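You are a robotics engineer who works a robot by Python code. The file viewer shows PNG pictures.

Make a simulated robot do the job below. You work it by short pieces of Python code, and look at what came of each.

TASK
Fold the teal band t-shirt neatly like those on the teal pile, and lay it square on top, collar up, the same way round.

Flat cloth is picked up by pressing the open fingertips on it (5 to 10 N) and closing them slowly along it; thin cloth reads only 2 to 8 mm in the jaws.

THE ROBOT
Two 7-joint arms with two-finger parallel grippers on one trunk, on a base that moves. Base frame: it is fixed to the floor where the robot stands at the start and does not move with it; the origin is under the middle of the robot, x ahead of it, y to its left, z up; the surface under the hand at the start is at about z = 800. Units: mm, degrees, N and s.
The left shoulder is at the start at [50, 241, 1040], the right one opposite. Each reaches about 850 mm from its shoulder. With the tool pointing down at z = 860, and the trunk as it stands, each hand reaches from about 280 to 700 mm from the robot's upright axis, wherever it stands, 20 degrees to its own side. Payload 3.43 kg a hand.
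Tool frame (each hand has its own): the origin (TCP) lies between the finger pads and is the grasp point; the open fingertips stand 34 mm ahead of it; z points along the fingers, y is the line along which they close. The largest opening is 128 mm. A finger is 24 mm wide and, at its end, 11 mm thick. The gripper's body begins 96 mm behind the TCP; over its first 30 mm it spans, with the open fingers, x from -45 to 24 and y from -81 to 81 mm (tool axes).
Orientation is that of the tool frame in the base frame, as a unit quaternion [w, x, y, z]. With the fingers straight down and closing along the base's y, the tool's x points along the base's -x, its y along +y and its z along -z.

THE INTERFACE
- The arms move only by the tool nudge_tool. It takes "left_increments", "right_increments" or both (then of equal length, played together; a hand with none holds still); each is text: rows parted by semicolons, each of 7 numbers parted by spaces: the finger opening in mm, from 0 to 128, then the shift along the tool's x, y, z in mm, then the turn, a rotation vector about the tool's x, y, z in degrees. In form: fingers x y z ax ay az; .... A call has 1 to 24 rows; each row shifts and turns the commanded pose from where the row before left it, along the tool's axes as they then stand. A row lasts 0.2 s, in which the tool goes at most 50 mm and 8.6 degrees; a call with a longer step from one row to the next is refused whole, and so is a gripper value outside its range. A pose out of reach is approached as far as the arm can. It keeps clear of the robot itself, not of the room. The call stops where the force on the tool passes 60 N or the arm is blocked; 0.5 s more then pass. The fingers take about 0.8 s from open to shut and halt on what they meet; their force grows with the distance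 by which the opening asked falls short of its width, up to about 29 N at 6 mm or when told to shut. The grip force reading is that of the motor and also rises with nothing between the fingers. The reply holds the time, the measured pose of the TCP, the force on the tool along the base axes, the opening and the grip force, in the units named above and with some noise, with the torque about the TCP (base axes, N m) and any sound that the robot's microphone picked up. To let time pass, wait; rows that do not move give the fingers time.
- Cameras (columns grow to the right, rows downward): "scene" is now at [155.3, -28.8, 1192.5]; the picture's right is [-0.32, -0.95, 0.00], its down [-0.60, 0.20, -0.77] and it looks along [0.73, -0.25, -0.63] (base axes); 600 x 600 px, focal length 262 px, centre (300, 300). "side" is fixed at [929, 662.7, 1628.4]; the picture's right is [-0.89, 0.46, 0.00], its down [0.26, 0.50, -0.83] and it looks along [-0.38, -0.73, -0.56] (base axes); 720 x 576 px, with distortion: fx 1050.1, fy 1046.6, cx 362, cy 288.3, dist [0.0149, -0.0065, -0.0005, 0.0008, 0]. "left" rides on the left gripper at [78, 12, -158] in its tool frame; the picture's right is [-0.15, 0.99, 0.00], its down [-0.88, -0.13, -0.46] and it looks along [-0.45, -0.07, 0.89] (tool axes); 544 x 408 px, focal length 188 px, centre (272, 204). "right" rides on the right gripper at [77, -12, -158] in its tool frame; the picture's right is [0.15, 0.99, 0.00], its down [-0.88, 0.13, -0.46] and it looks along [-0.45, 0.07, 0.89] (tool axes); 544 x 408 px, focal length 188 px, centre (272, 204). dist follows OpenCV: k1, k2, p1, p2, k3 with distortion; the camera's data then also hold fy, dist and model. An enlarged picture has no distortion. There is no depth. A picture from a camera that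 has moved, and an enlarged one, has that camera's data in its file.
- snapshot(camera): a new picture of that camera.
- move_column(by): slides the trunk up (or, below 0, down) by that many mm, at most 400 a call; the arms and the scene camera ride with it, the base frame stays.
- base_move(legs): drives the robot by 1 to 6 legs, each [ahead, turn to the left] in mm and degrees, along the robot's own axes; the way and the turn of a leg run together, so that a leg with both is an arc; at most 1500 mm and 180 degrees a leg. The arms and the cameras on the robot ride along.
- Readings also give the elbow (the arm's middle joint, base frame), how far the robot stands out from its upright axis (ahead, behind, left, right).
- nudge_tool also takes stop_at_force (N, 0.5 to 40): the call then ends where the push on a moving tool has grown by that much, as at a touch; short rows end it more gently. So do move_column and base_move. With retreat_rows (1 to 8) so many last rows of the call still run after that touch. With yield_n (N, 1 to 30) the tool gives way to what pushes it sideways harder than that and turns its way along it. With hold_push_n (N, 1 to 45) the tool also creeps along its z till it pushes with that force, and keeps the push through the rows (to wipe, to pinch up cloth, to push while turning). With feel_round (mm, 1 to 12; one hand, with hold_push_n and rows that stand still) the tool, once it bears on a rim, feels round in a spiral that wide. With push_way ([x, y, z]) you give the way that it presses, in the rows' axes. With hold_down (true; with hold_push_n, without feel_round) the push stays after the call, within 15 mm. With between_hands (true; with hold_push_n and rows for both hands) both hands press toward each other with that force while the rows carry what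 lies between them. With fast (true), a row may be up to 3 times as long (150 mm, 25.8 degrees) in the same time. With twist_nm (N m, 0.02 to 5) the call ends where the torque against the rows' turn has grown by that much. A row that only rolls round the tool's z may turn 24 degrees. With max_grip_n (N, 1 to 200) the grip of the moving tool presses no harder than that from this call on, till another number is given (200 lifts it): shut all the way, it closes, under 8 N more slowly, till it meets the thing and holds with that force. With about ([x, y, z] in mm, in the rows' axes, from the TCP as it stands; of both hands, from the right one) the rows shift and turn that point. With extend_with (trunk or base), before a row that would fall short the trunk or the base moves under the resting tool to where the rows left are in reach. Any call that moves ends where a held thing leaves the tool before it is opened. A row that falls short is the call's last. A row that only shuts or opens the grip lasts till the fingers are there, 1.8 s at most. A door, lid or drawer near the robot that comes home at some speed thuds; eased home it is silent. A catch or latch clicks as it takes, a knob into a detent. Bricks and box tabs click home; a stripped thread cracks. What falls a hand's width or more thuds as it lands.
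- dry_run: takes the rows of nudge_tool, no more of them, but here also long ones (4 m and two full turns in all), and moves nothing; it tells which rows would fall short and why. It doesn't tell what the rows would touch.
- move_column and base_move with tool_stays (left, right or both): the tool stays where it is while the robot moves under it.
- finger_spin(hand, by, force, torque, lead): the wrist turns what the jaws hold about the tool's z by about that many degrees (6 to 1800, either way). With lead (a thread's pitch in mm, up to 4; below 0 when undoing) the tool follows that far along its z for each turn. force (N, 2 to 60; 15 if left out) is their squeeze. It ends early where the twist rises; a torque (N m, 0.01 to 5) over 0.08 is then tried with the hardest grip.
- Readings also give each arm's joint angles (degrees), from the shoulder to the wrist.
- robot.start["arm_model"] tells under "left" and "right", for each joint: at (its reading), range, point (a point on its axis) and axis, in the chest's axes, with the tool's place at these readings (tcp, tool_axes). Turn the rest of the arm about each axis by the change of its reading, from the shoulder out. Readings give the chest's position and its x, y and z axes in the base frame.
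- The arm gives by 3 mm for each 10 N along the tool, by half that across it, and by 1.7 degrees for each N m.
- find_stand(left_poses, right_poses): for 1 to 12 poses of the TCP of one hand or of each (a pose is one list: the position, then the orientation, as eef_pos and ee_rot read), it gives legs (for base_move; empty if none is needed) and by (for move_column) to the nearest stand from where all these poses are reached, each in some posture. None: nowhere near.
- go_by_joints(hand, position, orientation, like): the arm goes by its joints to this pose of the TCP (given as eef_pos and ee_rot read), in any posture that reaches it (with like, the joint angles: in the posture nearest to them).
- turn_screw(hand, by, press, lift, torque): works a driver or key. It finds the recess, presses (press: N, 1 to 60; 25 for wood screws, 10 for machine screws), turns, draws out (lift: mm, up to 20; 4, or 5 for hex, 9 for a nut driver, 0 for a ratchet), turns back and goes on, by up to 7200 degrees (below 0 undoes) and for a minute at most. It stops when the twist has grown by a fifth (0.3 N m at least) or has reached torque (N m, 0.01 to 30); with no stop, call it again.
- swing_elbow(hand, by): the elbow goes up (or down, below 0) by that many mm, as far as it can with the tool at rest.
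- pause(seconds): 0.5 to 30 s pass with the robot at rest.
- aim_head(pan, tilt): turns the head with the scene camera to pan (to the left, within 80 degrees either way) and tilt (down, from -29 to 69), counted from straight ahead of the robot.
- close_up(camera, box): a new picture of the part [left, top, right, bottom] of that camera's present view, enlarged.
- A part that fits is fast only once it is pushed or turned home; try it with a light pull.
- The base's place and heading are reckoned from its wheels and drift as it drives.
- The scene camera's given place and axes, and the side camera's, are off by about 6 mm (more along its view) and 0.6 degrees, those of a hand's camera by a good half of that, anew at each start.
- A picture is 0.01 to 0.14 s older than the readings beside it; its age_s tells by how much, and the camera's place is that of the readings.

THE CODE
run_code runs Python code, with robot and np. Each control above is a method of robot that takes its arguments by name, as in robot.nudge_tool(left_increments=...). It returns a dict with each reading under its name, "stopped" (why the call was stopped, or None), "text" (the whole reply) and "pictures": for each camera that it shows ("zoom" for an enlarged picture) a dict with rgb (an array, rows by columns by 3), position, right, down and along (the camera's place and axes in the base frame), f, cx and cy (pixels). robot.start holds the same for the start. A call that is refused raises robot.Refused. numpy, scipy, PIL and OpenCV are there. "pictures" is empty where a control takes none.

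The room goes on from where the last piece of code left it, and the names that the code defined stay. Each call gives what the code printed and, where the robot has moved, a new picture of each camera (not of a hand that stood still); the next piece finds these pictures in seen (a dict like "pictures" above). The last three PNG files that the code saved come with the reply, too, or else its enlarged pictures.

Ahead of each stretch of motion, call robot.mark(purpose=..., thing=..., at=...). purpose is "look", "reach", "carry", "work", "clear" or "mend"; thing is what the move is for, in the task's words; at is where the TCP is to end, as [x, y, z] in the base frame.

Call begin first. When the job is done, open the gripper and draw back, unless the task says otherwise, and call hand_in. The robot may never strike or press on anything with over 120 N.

Request:
begin()

```text
The code runs in /workdir/runs/start0.
time_s: 0.0
left_eef_pos: [434.8, 72.1, 1139.5]
left_ee_rot: [0.0, -0.001, 1.0, 0.0]
left_wrist_force: [0.0, 0.0, 0.0]
left_torque: [0.0, 0.0, 0.0]
left_width: 128.0
left_grip_force: 0.2
left_joint angles: [150.1, 7.1, -126.2, 64.4, -28.2, 100.6, -137.1]
left_elbow: [214.0, 263.0, 1303.0]
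right_eef_pos: [303.0, -215.0, 1140.8]
right_ee_rot: [-0.002, -0.001, 1.0, -0.002]
right_wrist_force: [0.0, 0.0, 0.0]
right_torque: [0.0, 0.0, 0.0]
right_width: 128.0
right_grip_force: 0.1
right_joint angles: [-12.1, 140.3, 56.1, 100.1, -32.7, 105.6, -129.9]
right_elbow: [113.0, -426.0, 1281.0]
trunk travel left (down, up): [-211.0, 190.0]
robot x, y, heading: [-0.2, 2.8, -0.3]
stands out: [480.0, 280.0, 340.0, 500.0]
chest position: [-0.0, -0.0, 1040.2]
chest axes: [[1.0, 0.0, 0.0], [0.0, 1.0, 0.0], [0.0, 0.0, 1.0]]
head pan, tilt: [-18.7, 39.3]
at 0 s; pictures: scene, right, left, side
```

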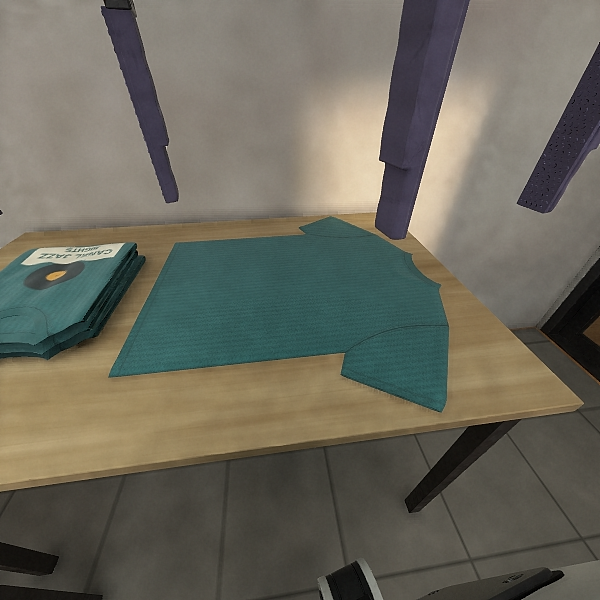

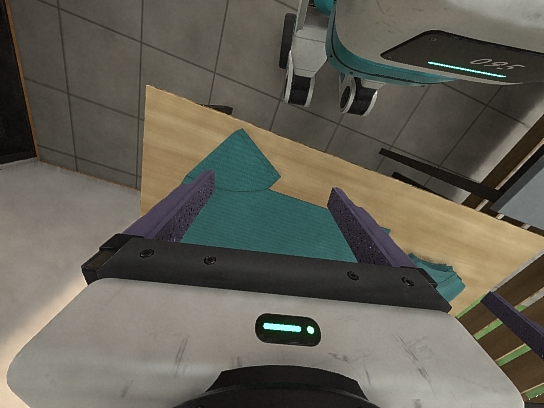

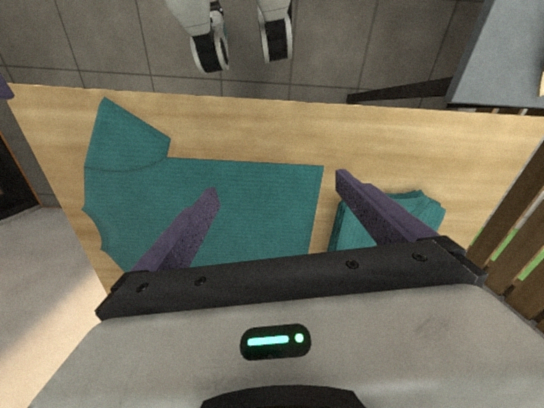

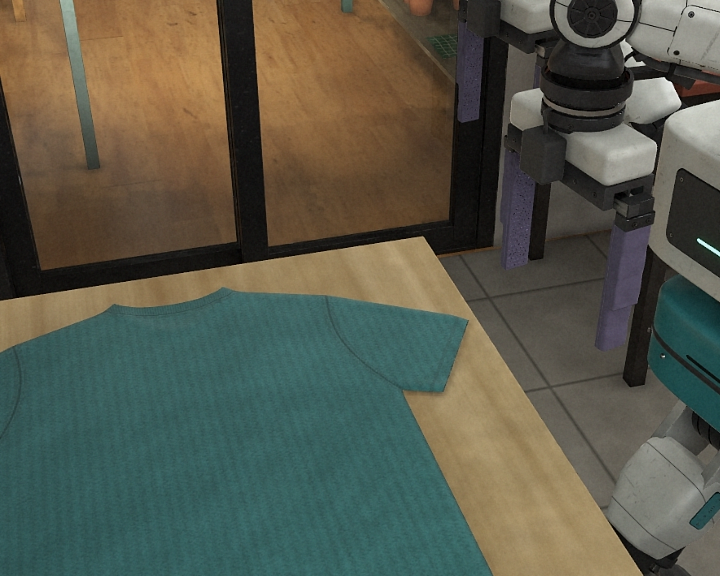

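```python
import numpy as np, cv2
from PIL import Image
S=robot.start
print(S.keys())
for k,p in S['pictures'].items():
    print(k,{a:(b if a!='rgb' else b.shape) for a,b in p.items()})
print(S['arm_model'])
z=robot.close_up(camera='scene',box=[0,215,170,385])
print({a:(b if a!='rgb' else b.shape) for a,b in z['pictures']['zoom'].items()})
z1=z['pictures']['zoom']
z=robot.close_up(camera='scene',box=[270,200,500,430]); z2=z['pictures']['zoom']
z=robot.close_up(camera='left',box=[300,150,480,285]); z3=z['pictures']['zoom']
```

```text
dict_keys(['stopped', 'text', 'time_s', 'left_eef_pos', 'left_ee_rot', 'left_wrist_force', 'left_torque', 'left_width', 'left_grip_force', 'left_joint angles', 'left_elbow', 'right_eef_pos', 'right_ee_rot', 'right_wrist_force', 'right_torque', 'right_width', 'right_grip_force', 'right_joint angles', 'right_elbow', 'trunk travel left (down, up)', 'robot x, y, heading', 'stands out', 'chest position', 'chest axes', 'head pan, tilt', 'pictures', 'arm_model'])
scene {'position': array([ 155.3,  -28.8, 1192.5]), 'right': array([-0.3202, -0.9473,  0.    ]), 'down': array([-0.6005,  0.203 , -0.7734]), 'along': array([ 0.7327, -0.2477, -0.6339]), 'f': 262.4, 'cx': 300.0, 'cy': 300.0, 'age_s': 0.029, 'rgb': (600, 600, 3)}
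right {'position': array([ 225.9, -225.7, 1299.6]), 'right': array([-0.1496,  0.9888, -0.0036]), 'down': array([0.8823, 0.1351, 0.451 ]), 'along': array([ 0.4464,  0.0642, -0.8926]), 'f': 188.3, 'cx': 272.0, 'cy': 204.0, 'age_s': 0.048, 'rgb': (408, 544, 3)}
left {'position': array([ 358. ,   83.8, 1297.8]), 'right': array([ 0.1441,  0.9896, -0.0018]), 'down': array([ 0.8809, -0.1274,  0.4558]), 'along': array([ 0.4508, -0.0673, -0.8901]), 'f': 188.3, 'cx': 272.0, 'cy': 204.0, 'age_s': 0.039, 'rgb': (408, 544, 3)}
side {'position': array([ 929. ,  662.7, 1628.4]), 'right': array([-0.8868,  0.4621,  0.    ]), 'down': array([ 0.2586,  0.4962, -0.8288]), 'along': array([-0.383 , -0.735 , -0.5595]), 'f': 1050.1, 'cx': 362.0, 'cy': 288.3, 'fy': 1046.6, 'dist': array([ 0.0149, -0.0065, -0.0005,  0.0008,  0.    ]), 'model': 'radial', 'age_s': 0.044, 'rgb': (576, 720, 3)}
{'left': {'at': [150.14, 7.09, -126.24, 64.37, -28.24, 100.62, -137.07], 'range': [[-66.0, 170.0], [-23.0, 147.0], [-147.0, 147.0], [2.0, 144.0], [-164.0, 164.0], [-115.0, 115.0], [-172.0, 172.0]], 'point': [[50.0, 176.7, 0.0], [50.0, 241.1, 0.0], [96.0, 252.6, 80.0], [214.4, 263.4, 262.6], [287.7, 208.4, 297.7], [434.7, 72.1, 335.4], [434.7, 72.1, 280.4]], 'axis': [[0.0, -1.0, 0.0], [-0.8672, 0.0, 0.4979], [-0.4941, -0.1234, -0.8606], [0.6631, 0.5866, -0.4649], [-0.7206, 0.6682, -0.1847], [0.6799, 0.7333, 0.0002], [-0.0005, 0.0002, 1.0]], 'slides': [False, False, False, False, False, False, False], 'tcp': [434.8, 72.0, 99.4], 'tool_axes': [[-1.0, -0.0016, -0.0005], [-0.0016, 1.0, -0.0002], [0.0005, -0.0002, -1.0]]}, 'right': {'at': [-12.12, 140.32, 56.13, 100.07, -32.7, 105.56, -129.94], 'range': [[-66.0, 170.0], [-23.0, 147.0], [-147.0, 147.0], [2.0, 144.0], [-164.0, 164.0], [-115.0, 115.0], [-172.0, 172.0]],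 'point': [[50.0, -176.8, 0.0], [50.0, -241.2, 0.0], [65.0, -300.5, 70.0], [113.2, -426.3, 241.3], [178.0, -365.5, 282.8], [304.0, -214.4, 336.6], [303.8, -214.5, 281.6]], 'axis': [[0.0, -1.0, 0.0], [-0.9777, 0.0, 0.21], [0.1616, -0.6385, 0.7525], [-0.7371, 0.4289, 0.5222], [0.6178, 0.7409, 0.2635], [-0.7683, 0.6401, 0.0013], [-0.0041, -0.0029, -1.0]], 'slides': [False, False, False, False, False, False, False], 'tcp': [303.1, -215.0, 100.6], 'tool_axes': [[-1.0, -0.0024, 0.0041], [-0.0024, 1.0, -0.0029], [-0.0041, -0.0029, -1.0]]}}
{'position': array([ 155.3,  -28.8, 1192.5]), 'right': array([-0.3202, -0.9473,  0.    ]), 'down': array([-0.6005,  0.203 , -0.7734]), 'along': array([ 0.7327, -0.2477, -0.6339]), 'f': 926.1, 'cx': 1058.8, 'cy': 300.0, 'age_s': 0.029, 'rgb': (600, 600, 3)}
at 0 s; pictures: 002_zoom.png, 003_zoom.png, 004_zoom.png
```

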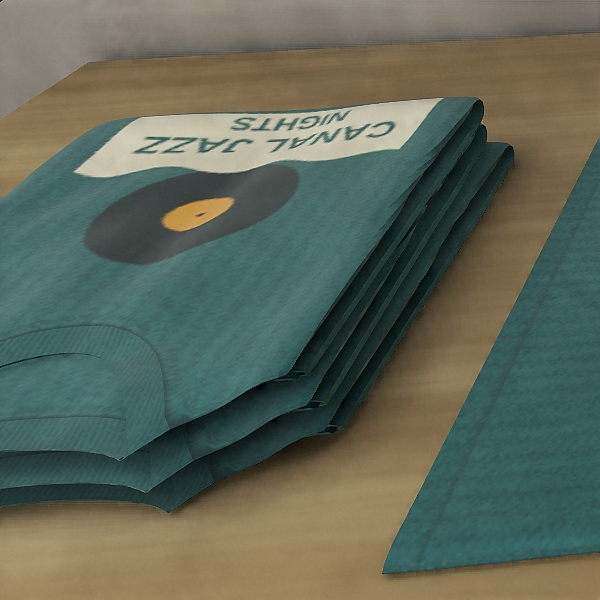

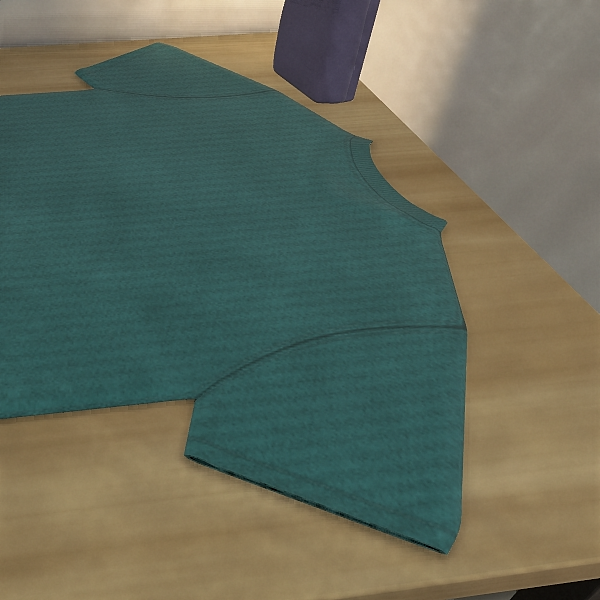

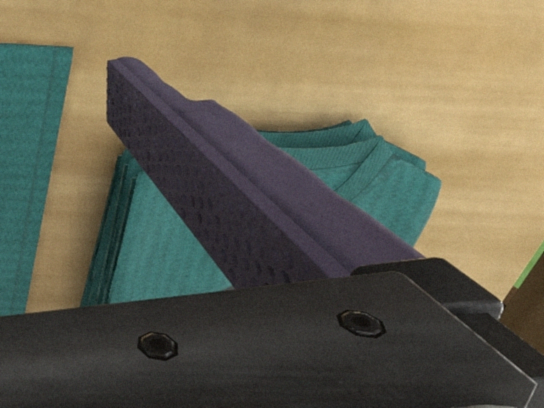

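```python
def ray(p,u,v):
    fy=p.get('fy',p['f'])
    if 'dist' in p:
        K=np.array([[p['f'],0,p['cx']],[0,fy,p['cy']],[0,0,1]])
        x,y=cv2.undistortPoints(np.array([[[u,v]]],float),K,np.array(p['dist']))[0,0]
    else:
        x=(u-p['cx'])/p['f'];y=(v-p['cy'])/fy
    d=p['along']+x*p['right']+y*p['down']
    return d/np.linalg.norm(d)
def hit(p,u,v,z=800):
    d=ray(p,u,v); t=(z-p['position'][2])/d[2]
    return p['position']+t*d
def proj(p,P):
    P=np.asarray(P,float); d=P-p['position']
    x=d@p['right']/(d@p['along']); y=d@p['down']/(d@p['along'])
    if 'dist' in p:
        k1,k2,p1,p2,k3=p['dist']; r2=x*x+y*y
        s=1+k1*r2+k2*r2*r2+k3*r2**3
        x,y=x*s+2*p1*x*y+p2*(r2+2*x*x), y*s+p1*(r2+2*y*y)+2*p2*x*y
    return np.stack([p['cx']+p['f']*x,p['cy']+p.get('fy',p['f'])*y],-1)
def tri(*obs):
    A=np.zeros((3,3));b=np.zeros(3)
    for p,u,v in obs:
        d=ray(p,u,v);M=np.eye(3)-np.outer(d,d);A+=M;b+=M@p['position']
    X=np.linalg.solve(A,b)
    res=[np.linalg.norm(np.cross(X-p['position'],ray(p,u,v))) for p,u,v in obs]
    return X.round(1),np.round(res,1)
def ortho(p,x0,x1,y0,y1,z=800,s=1.0,name=None,grid=50):
    # picture up = +x, picture right = -y
    xs=np.arange(x1,x0,-1/s); ys=np.arange(y1,y0,-1/s)
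    X,Y=np.meshgrid(xs,ys,indexing='ij')
    P=np.stack([X,Y,np.full_like(X,z)],-1)
    uv=proj(p,P).astype(np.float32)
    im=cv2.remap(np.ascontiguousarray(p['rgb']),uv[...,0],uv[...,1],cv2.INTER_CUBIC)
    im[((P-p['position'])@p['along'])<=0]=0
    if grid:
        ov=im.copy()
        for x in range(int(np.ceil(x0/grid))*grid,int(x1)+1,grid):
            r=int(round((x1-x)*s)); cv2.line(ov,(0,r),(im.shape[1],r),(255,255,255),1)
        for y in range(int(np.ceil(y0/grid))*grid,int(y1)+1,grid):
            c=int(round((y1-y)*s)); cv2.line(ov,(c,0),(c,im.shape[0]),(255,255,255),1)
        im=cv2.addWeighted(im,0.8,ov,0.2,0)
        for x in range(int(np.ceil(x0/grid))*grid,int(x1)+1,grid):
            cv2.putText(im,str(x),(2,int(round((x1-x)*s))-2),cv2.FONT_HERSHEY_SIMPLEX,0.35,(255,255,0),1)
        for y in range(int(np.ceil(y0/grid))*grid,int(y1)+1,grid):
            cv2.putText(im,str(y),(int(round((y1-y)*s))+1,10),cv2.FONT_HERSHEY_SIMPLEX,0.35,(255,255,0),1)
    if name: Image.fromarray(im).save(name)
    return im
P0=S['pictures']
sc=P0['scene'];sd=P0['side'];lc=P0['left'];rc=P0['right']
print('sleeve tip',tri((z2,447,553),(sd,468,320),(lc,104,97),(rc,242,128)))
print('sleeve low',tri((z2,184,456),(sd,443,391),(lc,170,137),(rc,281,178)))
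print('armpit',tri((z2,195,399),(sd,402,389),(lc,167,157),(rc,269,189)))
print('neck near',tri((z2,447,222),(sd,224,288),(lc,83,209)))
print('neck far',tri((z2,373,141),(sd,113,304)))
print('table corner',tri((sc,584,403),(sd,423,236),(rc,146,85)))
print('hem near',tri((z1,383,574),(z3,73,47)))
robot.mark(purpose='look',thing='teal pile',at=[434.8,72.1,1139.5])
r=robot.aim_head(pan=22,tilt=39)
print(r['text'])
```

```text
sleeve tip (array([ 277.4, -292.9,  805.3]), array([4.6, 7. , 4.1, 1.3]))
sleeve low (array([ 385.5, -176.7,  807.8]), array([3.3, 5.7, 0.3, 3.9]))
armpit (array([ 427.5, -204.8,  805.6]), array([3.9, 5.7, 4.4, 0.8]))
neck near (array([ 538.1, -514.7,  808.6]), array([9.4, 6.6, 5.4]))
neck far (array([ 685.6, -548.6,  809.1]), array([6.9, 6.9]))
table corner (array([ 217.9, -510.1,  807.4]), array([5.6, 7. , 3.7]))
hem near (array([516.2, 201.9, 797.6]), array([0.3, 0.3]))
time_s: 1.5
left_eef_pos: [434.8, 72.1, 1139.5]
left_ee_rot: [0.0, -0.001, 1.0, 0.0]
left_wrist_force: [0.0, 0.0, -0.1]
left_torque: [0.0, -0.01, 0.0]
left_width: 128.0
left_grip_force: 0.0
left_joint angles: [150.1, 7.1, -126.2, 64.4, -28.2, 100.6, -137.1]
left_elbow: [214.0, 263.0, 1303.0]
right_eef_pos: [303.0, -215.0, 1140.8]
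right_ee_rot: [-0.002, -0.001, 1.0, -0.002]
right_wrist_force: [0.0, 0.0, 0.0]
right_torque: [-0.01, 0.0, 0.0]
right_width: 128.0
right_grip_force: 0.1
right_joint angles: [-12.1, 140.3, 56.1, 100.1, -32.7, 105.6, -129.9]
right_elbow: [113.0, -426.0, 1281.0]
trunk travel left (down, up): [-211.0, 190.0]
robot x, y, heading: [-0.2, 2.8, -0.3]
stands out: [480.0, 280.0, 340.0, 500.0]
chest position: [-0.0, -0.0, 1040.2]
chest axes: [[1.0, 0.0, 0.0], [0.0, 1.0, 0.0], [0.0, 0.0, 1.0]]
head pan, tilt: [22.0, 39.1]
at 1 s; pictures: scene, side
```

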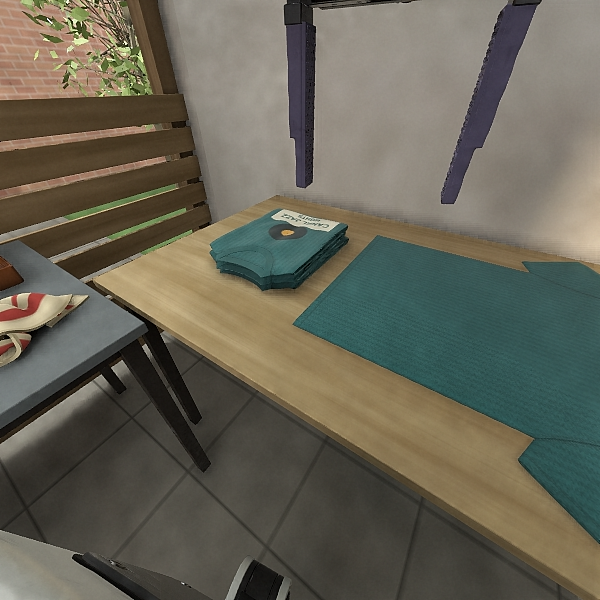

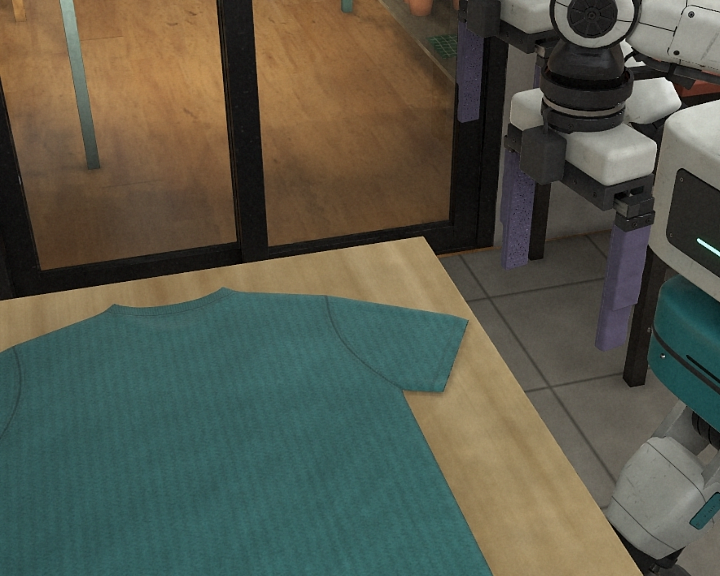

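```python
sc2=seen['scene']
z4=robot.close_up(camera='scene',box=[200,170,360,330])['pictures']['zoom']
Image.fromarray(z4['rgb']).save('pile.png')
ortho(sc,150,1150,-750,450,z=802,s=1,name='o1.png')
ortho(sc2,250,1250,-300,900,z=802,s=1,name='o2.png');
```

```text
at 1 s; pictures: pile.png, o1.png, o2.png
```

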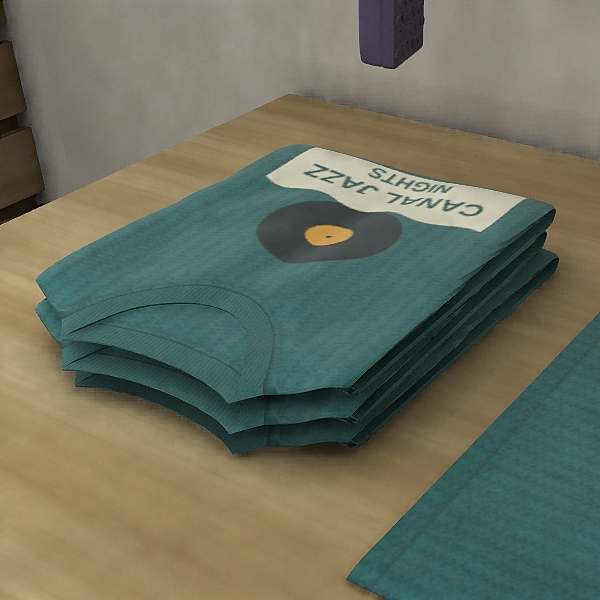

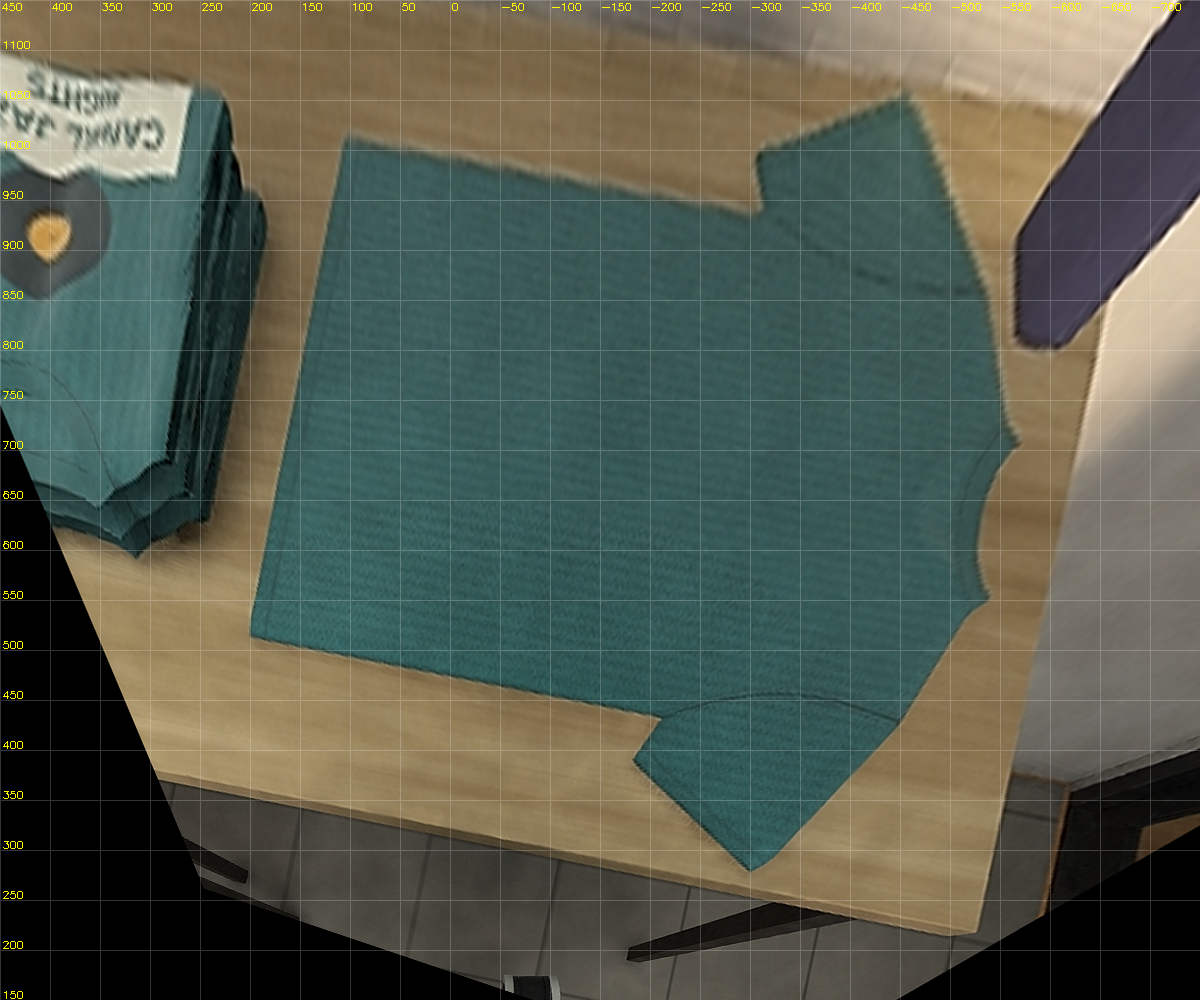

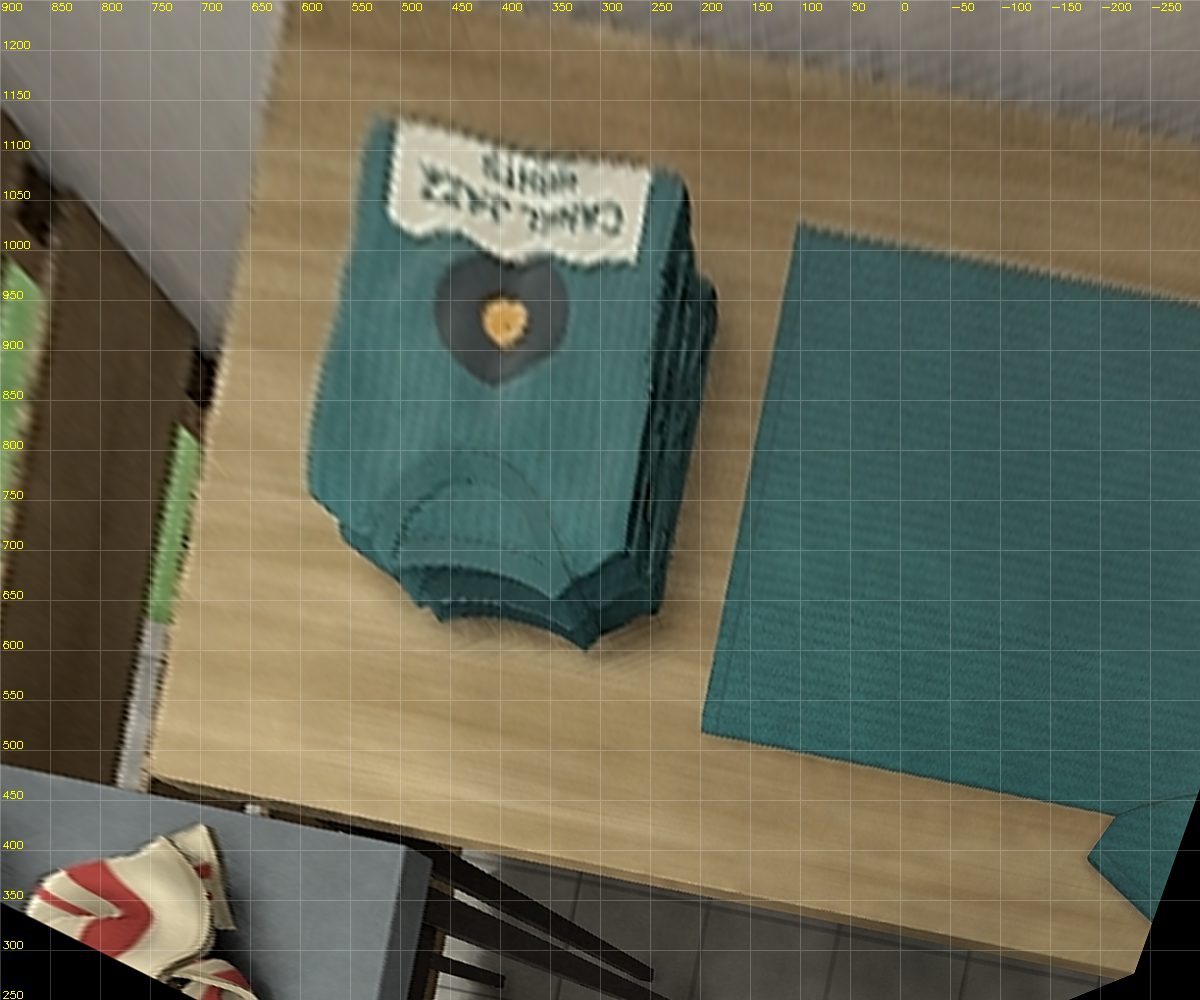

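```python
import time
a=robot.close_up(camera='right',box=[260,0,544,213])['pictures']['zoom']
b=robot.close_up(camera='left',box=[130,0,330,150])['pictures']['zoom']
c=robot.close_up(camera='side',box=[420,0,720,576])['pictures']['zoom']
print(r.keys())
```

```text
dict_keys(['stopped', 'text', 'time_s', 'left_eef_pos', 'left_ee_rot', 'left_wrist_force', 'left_torque', 'left_width', 'left_grip_force', 'left_joint angles', 'left_elbow', 'right_eef_pos', 'right_ee_rot', 'right_wrist_force', 'right_torque', 'right_width', 'right_grip_force', 'right_joint angles', 'right_elbow', 'trunk travel left (down, up)', 'robot x, y, heading', 'stands out', 'chest position', 'chest axes', 'head pan, tilt', 'pictures'])
at 1 s; pictures: 008_zoom.png, 009_zoom.png, 010_zoom.png
```

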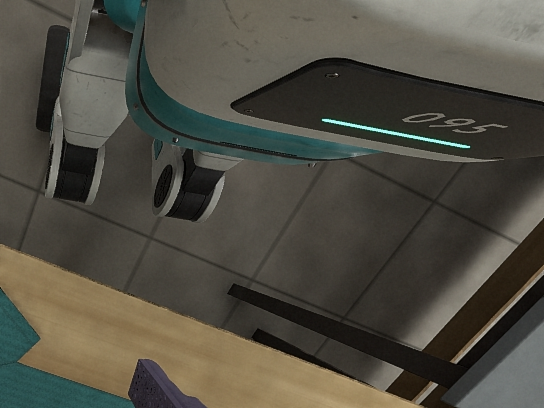

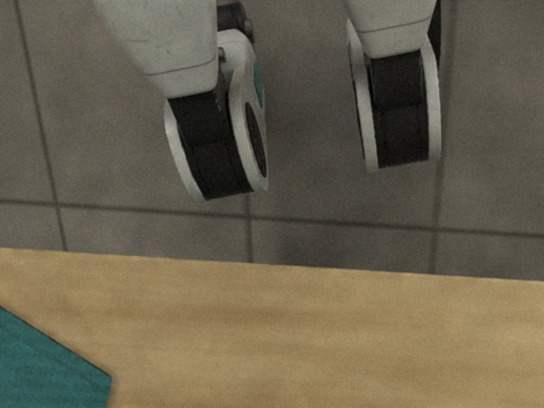

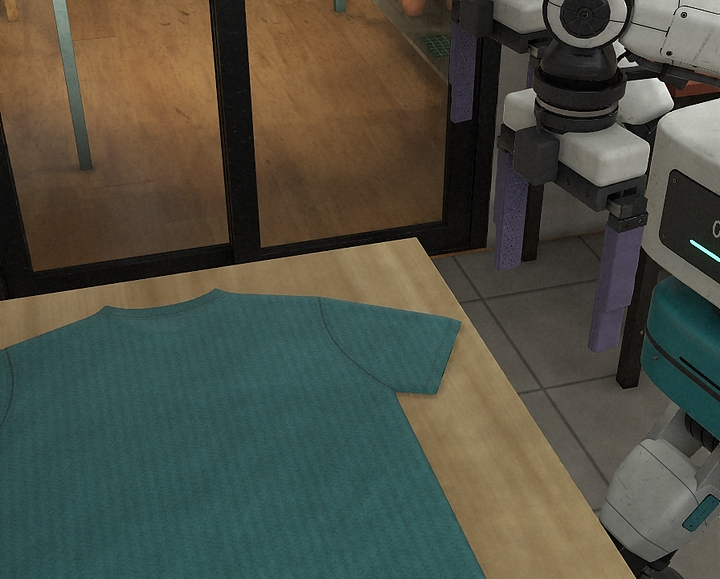

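```python
print('light bar end',tri((a,322,121),(c,690,240)))
print('screen corner',tri((a,249,109),(c,670,250)))
print('knee R',tri((a,72,200),(b,228,195)))
print('knee L',tri((a,188,221),(b,403,164)))
for z in (760,800,840,880): print('waist',z,hit(a,280,165,z).round(),hit(a,170,146,z).round(),hit(c,642,340,z).round(), hit(c,660,385,z).round())
th=np.radians(-11.2)
U=np.array([np.cos(th),np.sin(th),0]);V=np.array([-np.sin(th),np.cos(th),0])
def uv(P): return np.array([P@U,P@V,P[2]]).round(1)
for n,(p,x,y) in dict(hem_near=(z1,383,574),hem_far=(sc,176,243),armpit_n=(z2,195,399),slv_low_n=(z2,184,456),slv_tip_n=(z2,447,553),sh_n=(z2,467,330),neck_n=(z2,447,222),neck_f=(z2,373,141),sh_f=(z2,277,91),slv_tip_f=(z2,158,43),slv_low_f=(z2,75,73),armpit_f=(z2,96,89),tabR=(sc,584,403),tabL=(sc2,93,281),tabFL=(z4,288,94),hem_near2=(z4,347,578),hem_far2=(sc2,376,236)).items():
    print(n,uv(hit(p,x,y,803)))
for n,(x,y) in dict(neck_n=(224,288),neck_f=(113,304),sh_n=(326,296),sh_f=(15,346),tip=(468,320),low=(443,391),pit=(402,389),edge=(493,575),tabR=(423,236),tabe=(640,572)).items():
    print('side',n,uv(hit(sd,x,y,803)))
print('pile')
for n,(x,y,z) in dict(bot_neckR=(233,454,806),bot_neckL=(75,386,806),bot_shR=(358,446,804),bot_farR=(558,262,806)).items(): print(n,uv(hit(z4,x,y,z)))
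for z in (835,845,855):
  print(z,[ (n,uv(hit(z4,x,y,z))[:2].tolist()) for n,(x,y) in dict(neckR=(226,403),neckL=(61,335),shR=(352,388),shL=(36,279),farR=(553,207),farL=(296,144)).items()])
print('top neckR',tri((z4,226,403),(z1,122,460)),'top shR',tri((z4,352,388),(z1,295,372)))
print('top neckL',tri((z4,61,335),(z3,380,137)),'top shL',tri((z4,36,279),(z3,441,181)))
print('label',tri((z4,329,236),(z1,201,214)))
```

```text
light bar end (array([ 146.7,  -47.3, 1023.1]), array([3.8, 3.8]))
screen corner (array([139.2, -80. , 990.4]), array([3.6, 3.6]))
knee R (array([ 196.6, -125.8,  398.2]), array([3.4, 3.4]))
knee L (array([200.8, 129.5, 426.8]), array([4.9, 4.9]))
waist 760 [128.  88. 760.] [130. -57. 760.] [  42. -185.  760.] [ 86. -98. 760.]
waist 800 [136.  65. 800.] [137. -69. 800.] [  82. -146.  800.] [124. -63. 800.]
waist 840 [143.  41. 840.] [144. -82. 840.] [ 123. -107.  840.] [163. -28. 840.]
waist 880 [150.  18. 880.] [151. -94. 880.] [164. -68. 880.] [202.   7. 880.]
hem_near [463.1 294.1 803. ]
hem_far [964.6 294.5 803. ]
armpit_n [ 462.6 -122.9  803. ]
slv_low_n [ 416.7 -103.1  803. ]
slv_tip_n [ 331.1 -240.3  803. ]
sh_n [ 502.3 -356.6  803. ]
neck_n [ 641.6 -420.2  803. ]
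neck_f [ 799.5 -421.6  803. ]
sh_f [ 938.  -358.5  803. ]
slv_tip_f [1114.1 -241.6  803. ]
slv_low_f [1026.4 -107.6  803. ]
armpit_f [ 974.1 -128.3  803. ]
tabR [ 315.5 -472.3  803. ]
tabL [318.3 816.3 803. ]
tabFL [1133.5  837.7  803. ]
hem_near2 [469.4 294.3 803. ]
hem_far2 [972. 298. 803.]
side neck_n [ 624.9 -398.1  803. ]
side neck_f [ 778.1 -401.8  803. ]
side sh_n [ 492.3 -338.5  803. ]
side sh_f [ 908.9 -340.5  803. ]
side tip [ 323.7 -229.5  803. ]
side low [407.1 -98.2 803. ]
side pit [ 454.2 -116.   803. ]
side edge [457.8 186.6 803. ]
side tabR [ 310.2 -453.4  803. ]
side tabe [315.2 224.  803. ]
pile
bot_neckR [521.2 419.6 806. ]
bot_neckL [521.9 565.6 806. ]
bot_shR [575.2 357.9 804. ]
bot_farR [889.7 360.1 806. ]
835 [('neckR', [532.7, 431.5]), ('neckL', [534.8, 585.4]), ('shR', [591.7, 373.4]), ('shL', [584.3, 666.4]), ('farR', [930.3, 387.6]), ('farL', [930.4, 672.0])]
845 [('neckR', [521.9, 421.2]), ('neckL', [523.9, 570.8]), ('shR', [579.2, 364.7]), ('shL', [572.0, 649.5]), ('farR', [908.4, 378.5]), ('farL', [908.4, 654.9])]
855 [('neckR', [511.0, 410.9]), ('neckL', [513.0, 556.2]), ('shR', [566.7, 356.0]), ('shL', [559.7, 632.6]), ('farR', [886.4, 369.4]), ('farL', [886.5, 637.9])]
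top neckR (array([587.2, 308.3, 847.4]), array([2.2, 2.2])) top shR (array([605.6, 231.1, 866.2]), array([2.2, 2.2]))
top neckL (array([616.2, 449.7, 851.3]), array([0.6, 0.6])) top shL (array([662.1, 502.9, 861.4]), array([0., 0.]))
label (array([790.1, 328.2, 866.8]), array([2.8, 2.8]))
at 1 s; pictures: none, as the robot has not moved
```

```python
from scipy.spatial.transform import Rotation as Ro, Slerp
st=dict(r)
def upd(r,show=True):
    global st
    st=dict(st); st.update({k:v for k,v in r.items()})
    if show:
        print('t',st['time_s'],'stopped',r.get('stopped'),'base',st['robot x, y, heading'],'chest z',st['chest position'][2])
        for h in ('left','right'):
            p=np.array(st[h+'_eef_pos']); print(' ',h,'uvz',toT(p).round(1),'F',st[h+'_wrist_force'],'w',st[h+'_width'],'g',st[h+'_grip_force'],'q',st[h+'_joint angles'],'elb',st[h+'_elbow'])
    return r
TF=dict(th=-11.2,o=np.zeros(3))   # table frame in the base frame
def Rz(a): return Ro.from_euler('z',a,degrees=True)
def toB(p): return Rz(TF['th']).apply(np.array(p,float))+TF['o']
def toT(p): return Rz(-TF['th']).apply(np.array(p,float)-TF['o'])
def q2R(q): return Ro.from_quat([q[1],q[2],q[3],q[0]])
def R2q(R): x,y,z,w=R.as_quat(); return [w,x,y,z]
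RD=Ro.from_matrix(np.diag([-1,1,-1.]))
def ori(yaw=0,tilt=0,roll=0):
    # table axes; tilt>0: fingers point along the yaw direction; roll>0: fingers point to its left
    return Rz(yaw)*Ro.from_euler('x',roll,degrees=True)*Ro.from_euler('y',-tilt,degrees=True)*RD
def pose(tip,yaw=0,tilt=0,roll=0):
    # tip: middle between the fingertips in table axes -> TCP pose in base frame
    R=Rz(TF['th'])*ori(yaw,tilt,roll)
    return (toB(tip)-R.apply([0,0,34.]),R)
def cur(h): return (np.array(st[h+'_eef_pos'],float),q2R(st[h+'_ee_rot']))
def tipT(h):
    p,R=cur(h); return toT(p+R.apply([0,0,34.]))
def rows_from(p0,seq):
    out=[];p,R=p0
    for (p1,R1),w in seq:
        d=R.inv().apply(p1-p); a=np.degrees((R.inv()*R1).as_rotvec())
        out.append([w,*d,*a]); p,R=p1,R1
    return np.array(out)
def txt(rows): return '; '.join(' '.join('%.2f'%x for x in r_) for r_ in rows)
def virt(ps,stand):
    # pose given for a robot at stand (u,v,heading in table axes) -> same relative pose for the present stand
    p,R=ps; x,y,hd=st['robot x, y, heading']
    o=toB([stand[0],stand[1],0]); Q=Rz(hd)*Rz(-(stand[2]+TF['th']))
    return (Q.apply(p-o)+np.array([x,y,0]),Q*R)
def dry(L,R,stand=None,w=50):
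    kw={}
    for h,s in (('left',L),('right',R)):
        if s is None: continue
        s=[virt(x,stand) if stand is not None else x for x in s]
        kw[h+'_increments']=txt(rows_from(cur(h),[(x,w) for x in s]))
    o=robot.dry_run(**kw); return o['text']
stand=(100,90,0)
L=[pose((478,258,900)),pose((478,258,803)),pose((578,240,890)),pose((680,240,808))]
R=[pose((366,-224,900)),pose((366,-224,803)),pose((578,-210,980),tilt=10),pose((792,-210,808),tilt=20)]
print(dry(L,R,stand))
L=[pose((600,230,900)),pose((600,230,806)),pose((400,230,806)),pose((600,250,900)),pose((755,258,803),tilt=15),pose((655,240,890),tilt=15),pose((555,240,808),tilt=15)]
R=[pose((600,-300,900)),pose((600,-300,806)),pose((400,-300,806)),pose((600,-250,900)),pose((870,-224,803),tilt=35),pose((655,-210,980),tilt=25),pose((440,-210,812),tilt=10)]
print(dry(L,R,stand))
```

```text
right hand would fall short: row 4 (row 4: joint 1, 2 at its end (1 is at the shoulder); short by 28.0 mm and 1.0 degrees; another posture of the arm reaches the last pose; with extend_with the robot looks for a place from which the rows are in reach)
right hand would fall short: row 5, 6 (row 5: joint 1, 2 at its end (1 is at the shoulder); short by 65.0 mm and 8.0 degrees; another posture of the arm reaches the last pose; with extend_with the robot looks for a place from which the rows are in reach)
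at 1 s; pictures: scene, side
```

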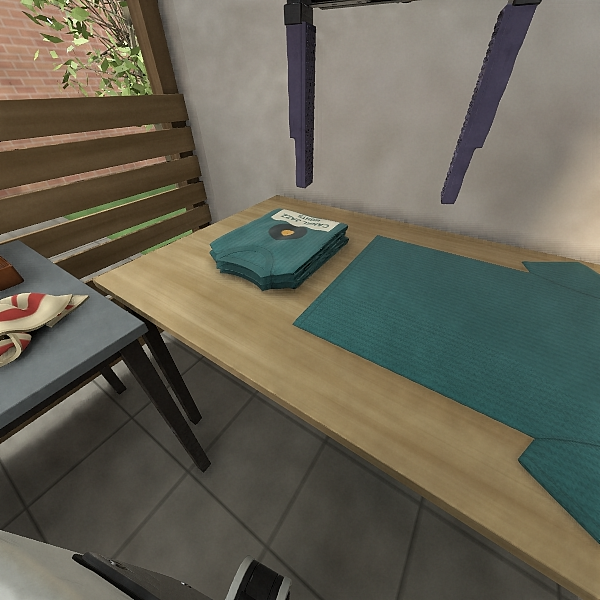

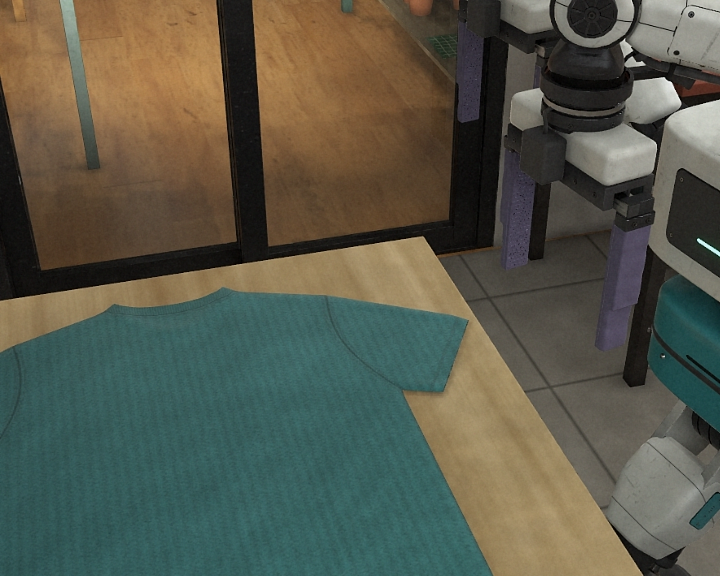

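```python
from scipy.optimize import least_squares
AM=S['arm_model']
def fk(h,q):
    m=AM[h]; R=np.eye(3); t=np.zeros(3); pts=[]
    for i in range(7):
        p=np.array(m['point'][i]); ax=np.array(m['axis'][i]); ax=ax/np.linalg.norm(ax)
        pts.append(R@p+t)
        Ri=Ro.from_rotvec(ax*np.radians(q[i]-m['at'][i])).as_matrix()
        t=R@(p-Ri@p)+t; R=R@Ri
    return R@np.array(m['tcp'])+t, R@np.array(m['tool_axes']).T, np.array(pts)
def chest(stand=None,z=None):
    if stand is None:
        x,y,hd=st['robot x, y, heading']; o=np.array([x,y,0.])
    else:
        o=toB([stand[0],stand[1],0]); hd=stand[2]+TF['th']
    o=o.copy(); o[2]=st['chest position'][2] if z is None else z
    return o,Rz(hd)
def ik(h,ps,q0,stand=None,z=None,wreg=0.02):
    o,Q=chest(stand,z); p=Q.inv().apply(ps[0]-o); R=(Q.inv()*ps[1]).as_matrix()
    rg=np.array(AM[h]['range'],float); q0=np.clip(q0,rg[:,0]+1.01,rg[:,1]-1.01)
    def f(q):
        a,b,_=fk(h,q); return np.r_[a-p,3*np.degrees(Ro.from_matrix(b@R.T).as_rotvec()),wreg*(q-q0)]
    s=least_squares(f,q0,bounds=(rg[:,0]+1,rg[:,1]-1),max_nfev=60)
    return s.x,np.linalg.norm(s.fun[:6]),fk(h,s.x)[2]
for h in ('left','right'):
    print(h,fk(h,np.zeros(7))[0].round(),fk(h,np.zeros(7))[2][[3,5]].round())
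    print(' ',fk(h,[90,30,0,60,0,0,0])[2][[3,5]].round(), fk(h,[90,30,-60,60,0,0,0])[2][[3,5]].round(),fk(h,[90,30,60,60,0,0,0])[2][[3,5]].round())
rng=np.random.default_rng(0)
def sols(h,ps,stand,n=25,z=None):
    rg=np.array(AM[h]['range'],float); out=[]
    for i in range(n):
        q,e,pts=ik(h,ps,rng.uniform(rg[:,0],rg[:,1]),stand,z,wreg=0.005)
        if e<1.5: out.append((q.round(),pts[3].round()))
    return sorted(out,key=lambda a:a[1][2])
for nm,ps in (('grasp',pose((366,-224,900))),('far',pose((870,-224,803),tilt=35))):
    print(nm)
    for q,e in sols('right',ps,stand): print(' ',q,e)
```

```text
left [  50.  241. -846.] [[  70.  241. -310.]
 [  50.  241. -610.]]
  [[318. 396.  20.]
 [463. 480. 270.]] [[327. 381.  10.]
 [580. 277. 135.]] [[310. 411.  10.]
 [347. 682. 135.]]
right [  50. -241. -846.] [[  70. -241. -310.]
 [  50. -241. -610.]]
  [[ 318. -396.   20.]
 [ 463. -480.  270.]] [[ 327. -381.   10.]
 [ 580. -278.  135.]] [[ 310. -411.   10.]
 [ 347. -682.  135.]]
grasp
  [  79.   80.  -45.  137.  115. -114.   62.] [ 121. -543.    0.]
  [  79.   80.  -45.  137.  115. -114.   62.] [ 121. -543.    0.]
  [ 106.   82.  -74.  137.  -64.  109. -121.] [ 107. -546.   22.]
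  [ -48.   98.   79.  137.  116. -106.   58.] [  98. -546.   38.]
  [ -37.   98.   67.  137.  -63.  105. -123.] [  94. -545.   45.]
  [ -1. 105.  27. 137. 120. -96.  52.] [  69. -538.   90.]
  [ 11. 118.  10. 137. 124. -84.  45.] [  42. -513.  150.]
  [  11.  120.    9.  137.  -55.   83. -136.] [  39. -509.  157.]
far
  [ 82.  31. -75.  50.  66. -61.  20.] [ 323. -385.  -33.]
  [ 85. -17.  81.  50. 118.  63. 143.] [ 351. -170.  -24.]
  [ 89.  32. -91.  50.  78. -55.  22.] [ 324. -388.   -6.]
  [  92.   32. -100.   50.  -96.   52. -157.] [ 324. -387.    8.]
  [  95.   31. -106.   50.   89.  -50.   23.] [ 325. -384.   19.]
  [  96.   31. -108.   50.   90.  -49.   23.] [ 325. -384.   21.]
  [  96.   31. -109.   50.  -88.   48. -157.] [ 325. -383.   24.]
  [  98.   30. -113.   50.   95.  -47.   23.] [ 326. -381.   30.]
  [ 99. -15. 116.  50. -90. -49. -41.] [ 352. -180.   39.]
  [ 101.   29. -121.   50.  102.  -44.   22.] [ 327. -375.   43.]
  [101. -14. 120.  50. -93. -48. -41.] [ 352. -183.   46.]
  [102. -13. 123.  50.  84.  46. 139.] [ 351. -186.   51.]
  [102. -13. 125.  50.  82.  46. 139.] [ 351. -188.   53.]
  [103. -12. 127.  50.  80.  45. 139.] [ 351. -190.   57.]
at 1 s; pictures: none, as the robot has not moved
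```

```python
robot.mark(purpose='reach',thing='teal band t-shirt',at=[540,-22,1140])
upd(robot.base_move(legs=[[100,-10.9]]))
upd(robot.aim_head(pan=-3,tilt=45))
print(st['text'][-600:])
```

```text
t 2.9 stopped None base [97.6, -11.5, -10.8] chest z 1040.2
  left uvz [ 532.    83.5 1139.4] F [1.5, -1.8, -2.1] w 128.0 g 0.1 q [150.1, 7.1, -126.2, 64.3, -28.3, 100.7, -137.0] elb [358.0, 209.0, 1303.0]
  right uvz [ 401.1 -204.4 1140.8] F [0.4, -0.3, -0.8] w 128.0 g 0.1 q [-12.0, 140.3, 56.1, 100.1, -32.7, 105.6, -129.9] elb [127.0, -450.0, 1281.0]
t 4.2 stopped None base [98.1, -11.6, -10.8] chest z 1040.2
  left uvz [ 532.2   83.6 1139.6] F [1.1, -1.7, -1.7] w 128.0 g 0.1 q [150.1, 7.1, -126.2, 64.3, -28.3, 100.7, -137.0] elb [358.0, 208.0, 1303.0]
  right uvz [ 401.2 -204.3 1141.1] F [1.1, -0.8, -1.0] w 128.0 g 0.1 q [-12.0, 140.3, 56.1, 100.1, -32.7, 105.6, -129.9] elb [128.0, -450.0, 1281.0]
w: [358.0, 208.0, 1303.0]
right_eef_pos: [353.9, -278.3, 1141.1]
right_ee_rot: [-0.002, 0.094, 0.996, -0.002]
right_wrist_force: [1.1, -0.8, -1.0]
right_torque: [0.16, 0.04, -0.08]
right_width: 128.0
right_grip_force: 0.1
right_joint angles: [-12.0, 140.3, 56.1, 100.1, -32.7, 105.6, -129.9]
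right_elbow: [128.0, -450.0, 1281.0]
trunk travel left (down, up): [-211.0, 190.0]
robot x, y, heading: [98.1, -11.6, -10.8]
stands out: [480.0, 280.0, 340.0, 500.0]
chest position: [97.6, -9.5, 1040.2]
chest axes: [[0.9819, -0.1895, 0.0], [0.1895, 0.9819, 0.0], [0.0, 0.0, 1.0]]
head pan, tilt: [-3.0, 45.0]
at 4 s; pictures: scene, right, left, side
```

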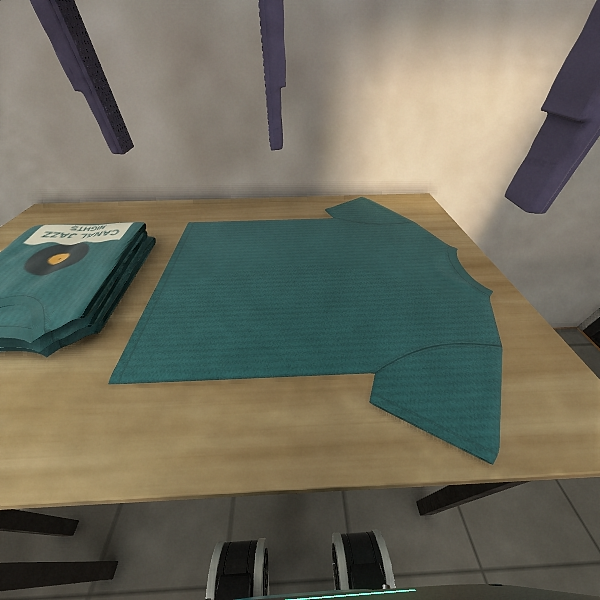

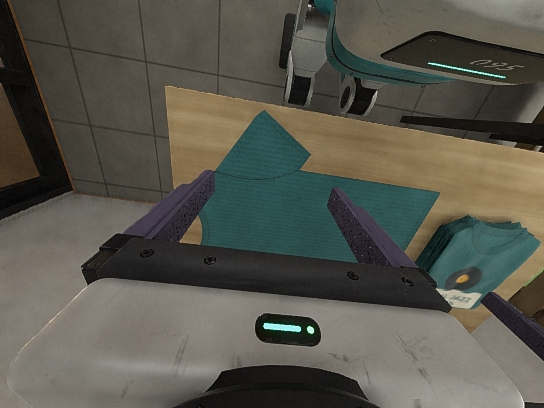

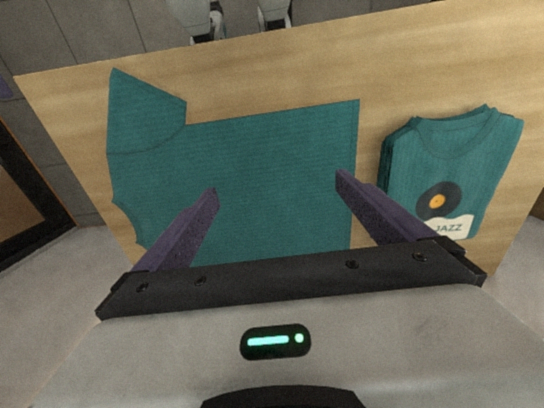

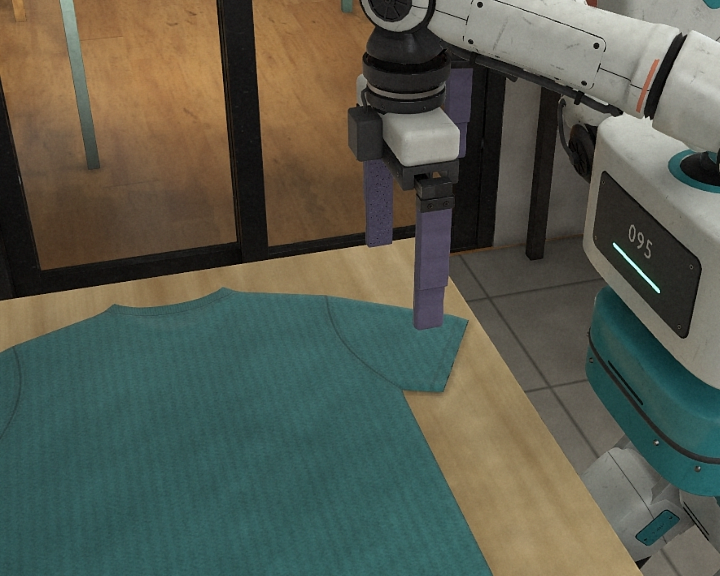

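```python
P1=dict(seen)
def orthoT(p,u0,u1,v0,v1,z=802,s=1.0,name=None,grid=50):
    q=dict(p); Ri=Rz(-TF['th'])
    q['position']=toT(p['position'])
    for k in ('right','down','along'): q[k]=Ri.apply(p[k])
    return ortho(q,u0,u1,v0,v1,z,s,name,grid)
def hT(p,x,y,z=802): return toT(hit(p,x,y,z)).round(1)
def zoom(cam,box): return robot.close_up(camera=cam,box=box)['pictures']['zoom']
za=zoom('left',[360,90,540,250]); zb=zoom('right',[400,190,544,315]); zc=zoom('scene',[0,200,170,370])
Image.fromarray(za['rgb']).save('a.png');Image.fromarray(zb['rgb']).save('b.png');Image.fromarray(zc['rgb']).save('c.png')
sc=P1['scene'];lc=P1['left'];rc=P1['right']
for n,ob in dict(hem=((sc,108,383),(lc,360,99),(rc,440,192)),tip=((sc,494,464),(lc,113,67),(rc,264,110)),low=((sc,370,402),(lc,187,101),(rc,311,154)),pit=((sc,375,373),(lc,186,124),(rc,300,170))).items():
    X,e=tri(*ob); print(n,toT(X).round(1),e,[hT(*o)[:2].tolist() for o in ob])
for n,(x,y) in dict(hemf=(189,223),pitf=(333,218),tipf=(362,197),neckn=(493,292),neckf=(458,248),shn=(502,346)).items(): print(n,hT(sc,x,y))
```

```text
hem [465.3 299.  795.9] [2.7 1.1 3.8] [[464.9, 295.9], [466.2, 297.0], [459.9, 290.1]]
tip [ 329.3 -236.6  805.2] [4.5 3.4 1.2] [[328.7, -243.7], [330.3, -235.0], [329.8, -235.6]]
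low [ 413.7 -101.5  803.4] [3.8 3.2 1.5] [[415.3, -105.8], [414.5, -98.8], [412.6, -100.5]]
pit [ 460.2 -120.5  803.5] [3.8 3.1 1.7] [[461.9, -125.1], [461.4, -118.0], [459.0, -119.4]]
hemf [965.  294.5 802. ]
pitf [ 974.5 -127.7  802. ]
tipf [1114.7 -245.6  802. ]
neckn [ 637.7 -422.4  802. ]
neckf [ 802. -426.  802.]
shn [ 502.9 -360.   802. ]
at 4 s; pictures: a.png, b.png, c.png
```

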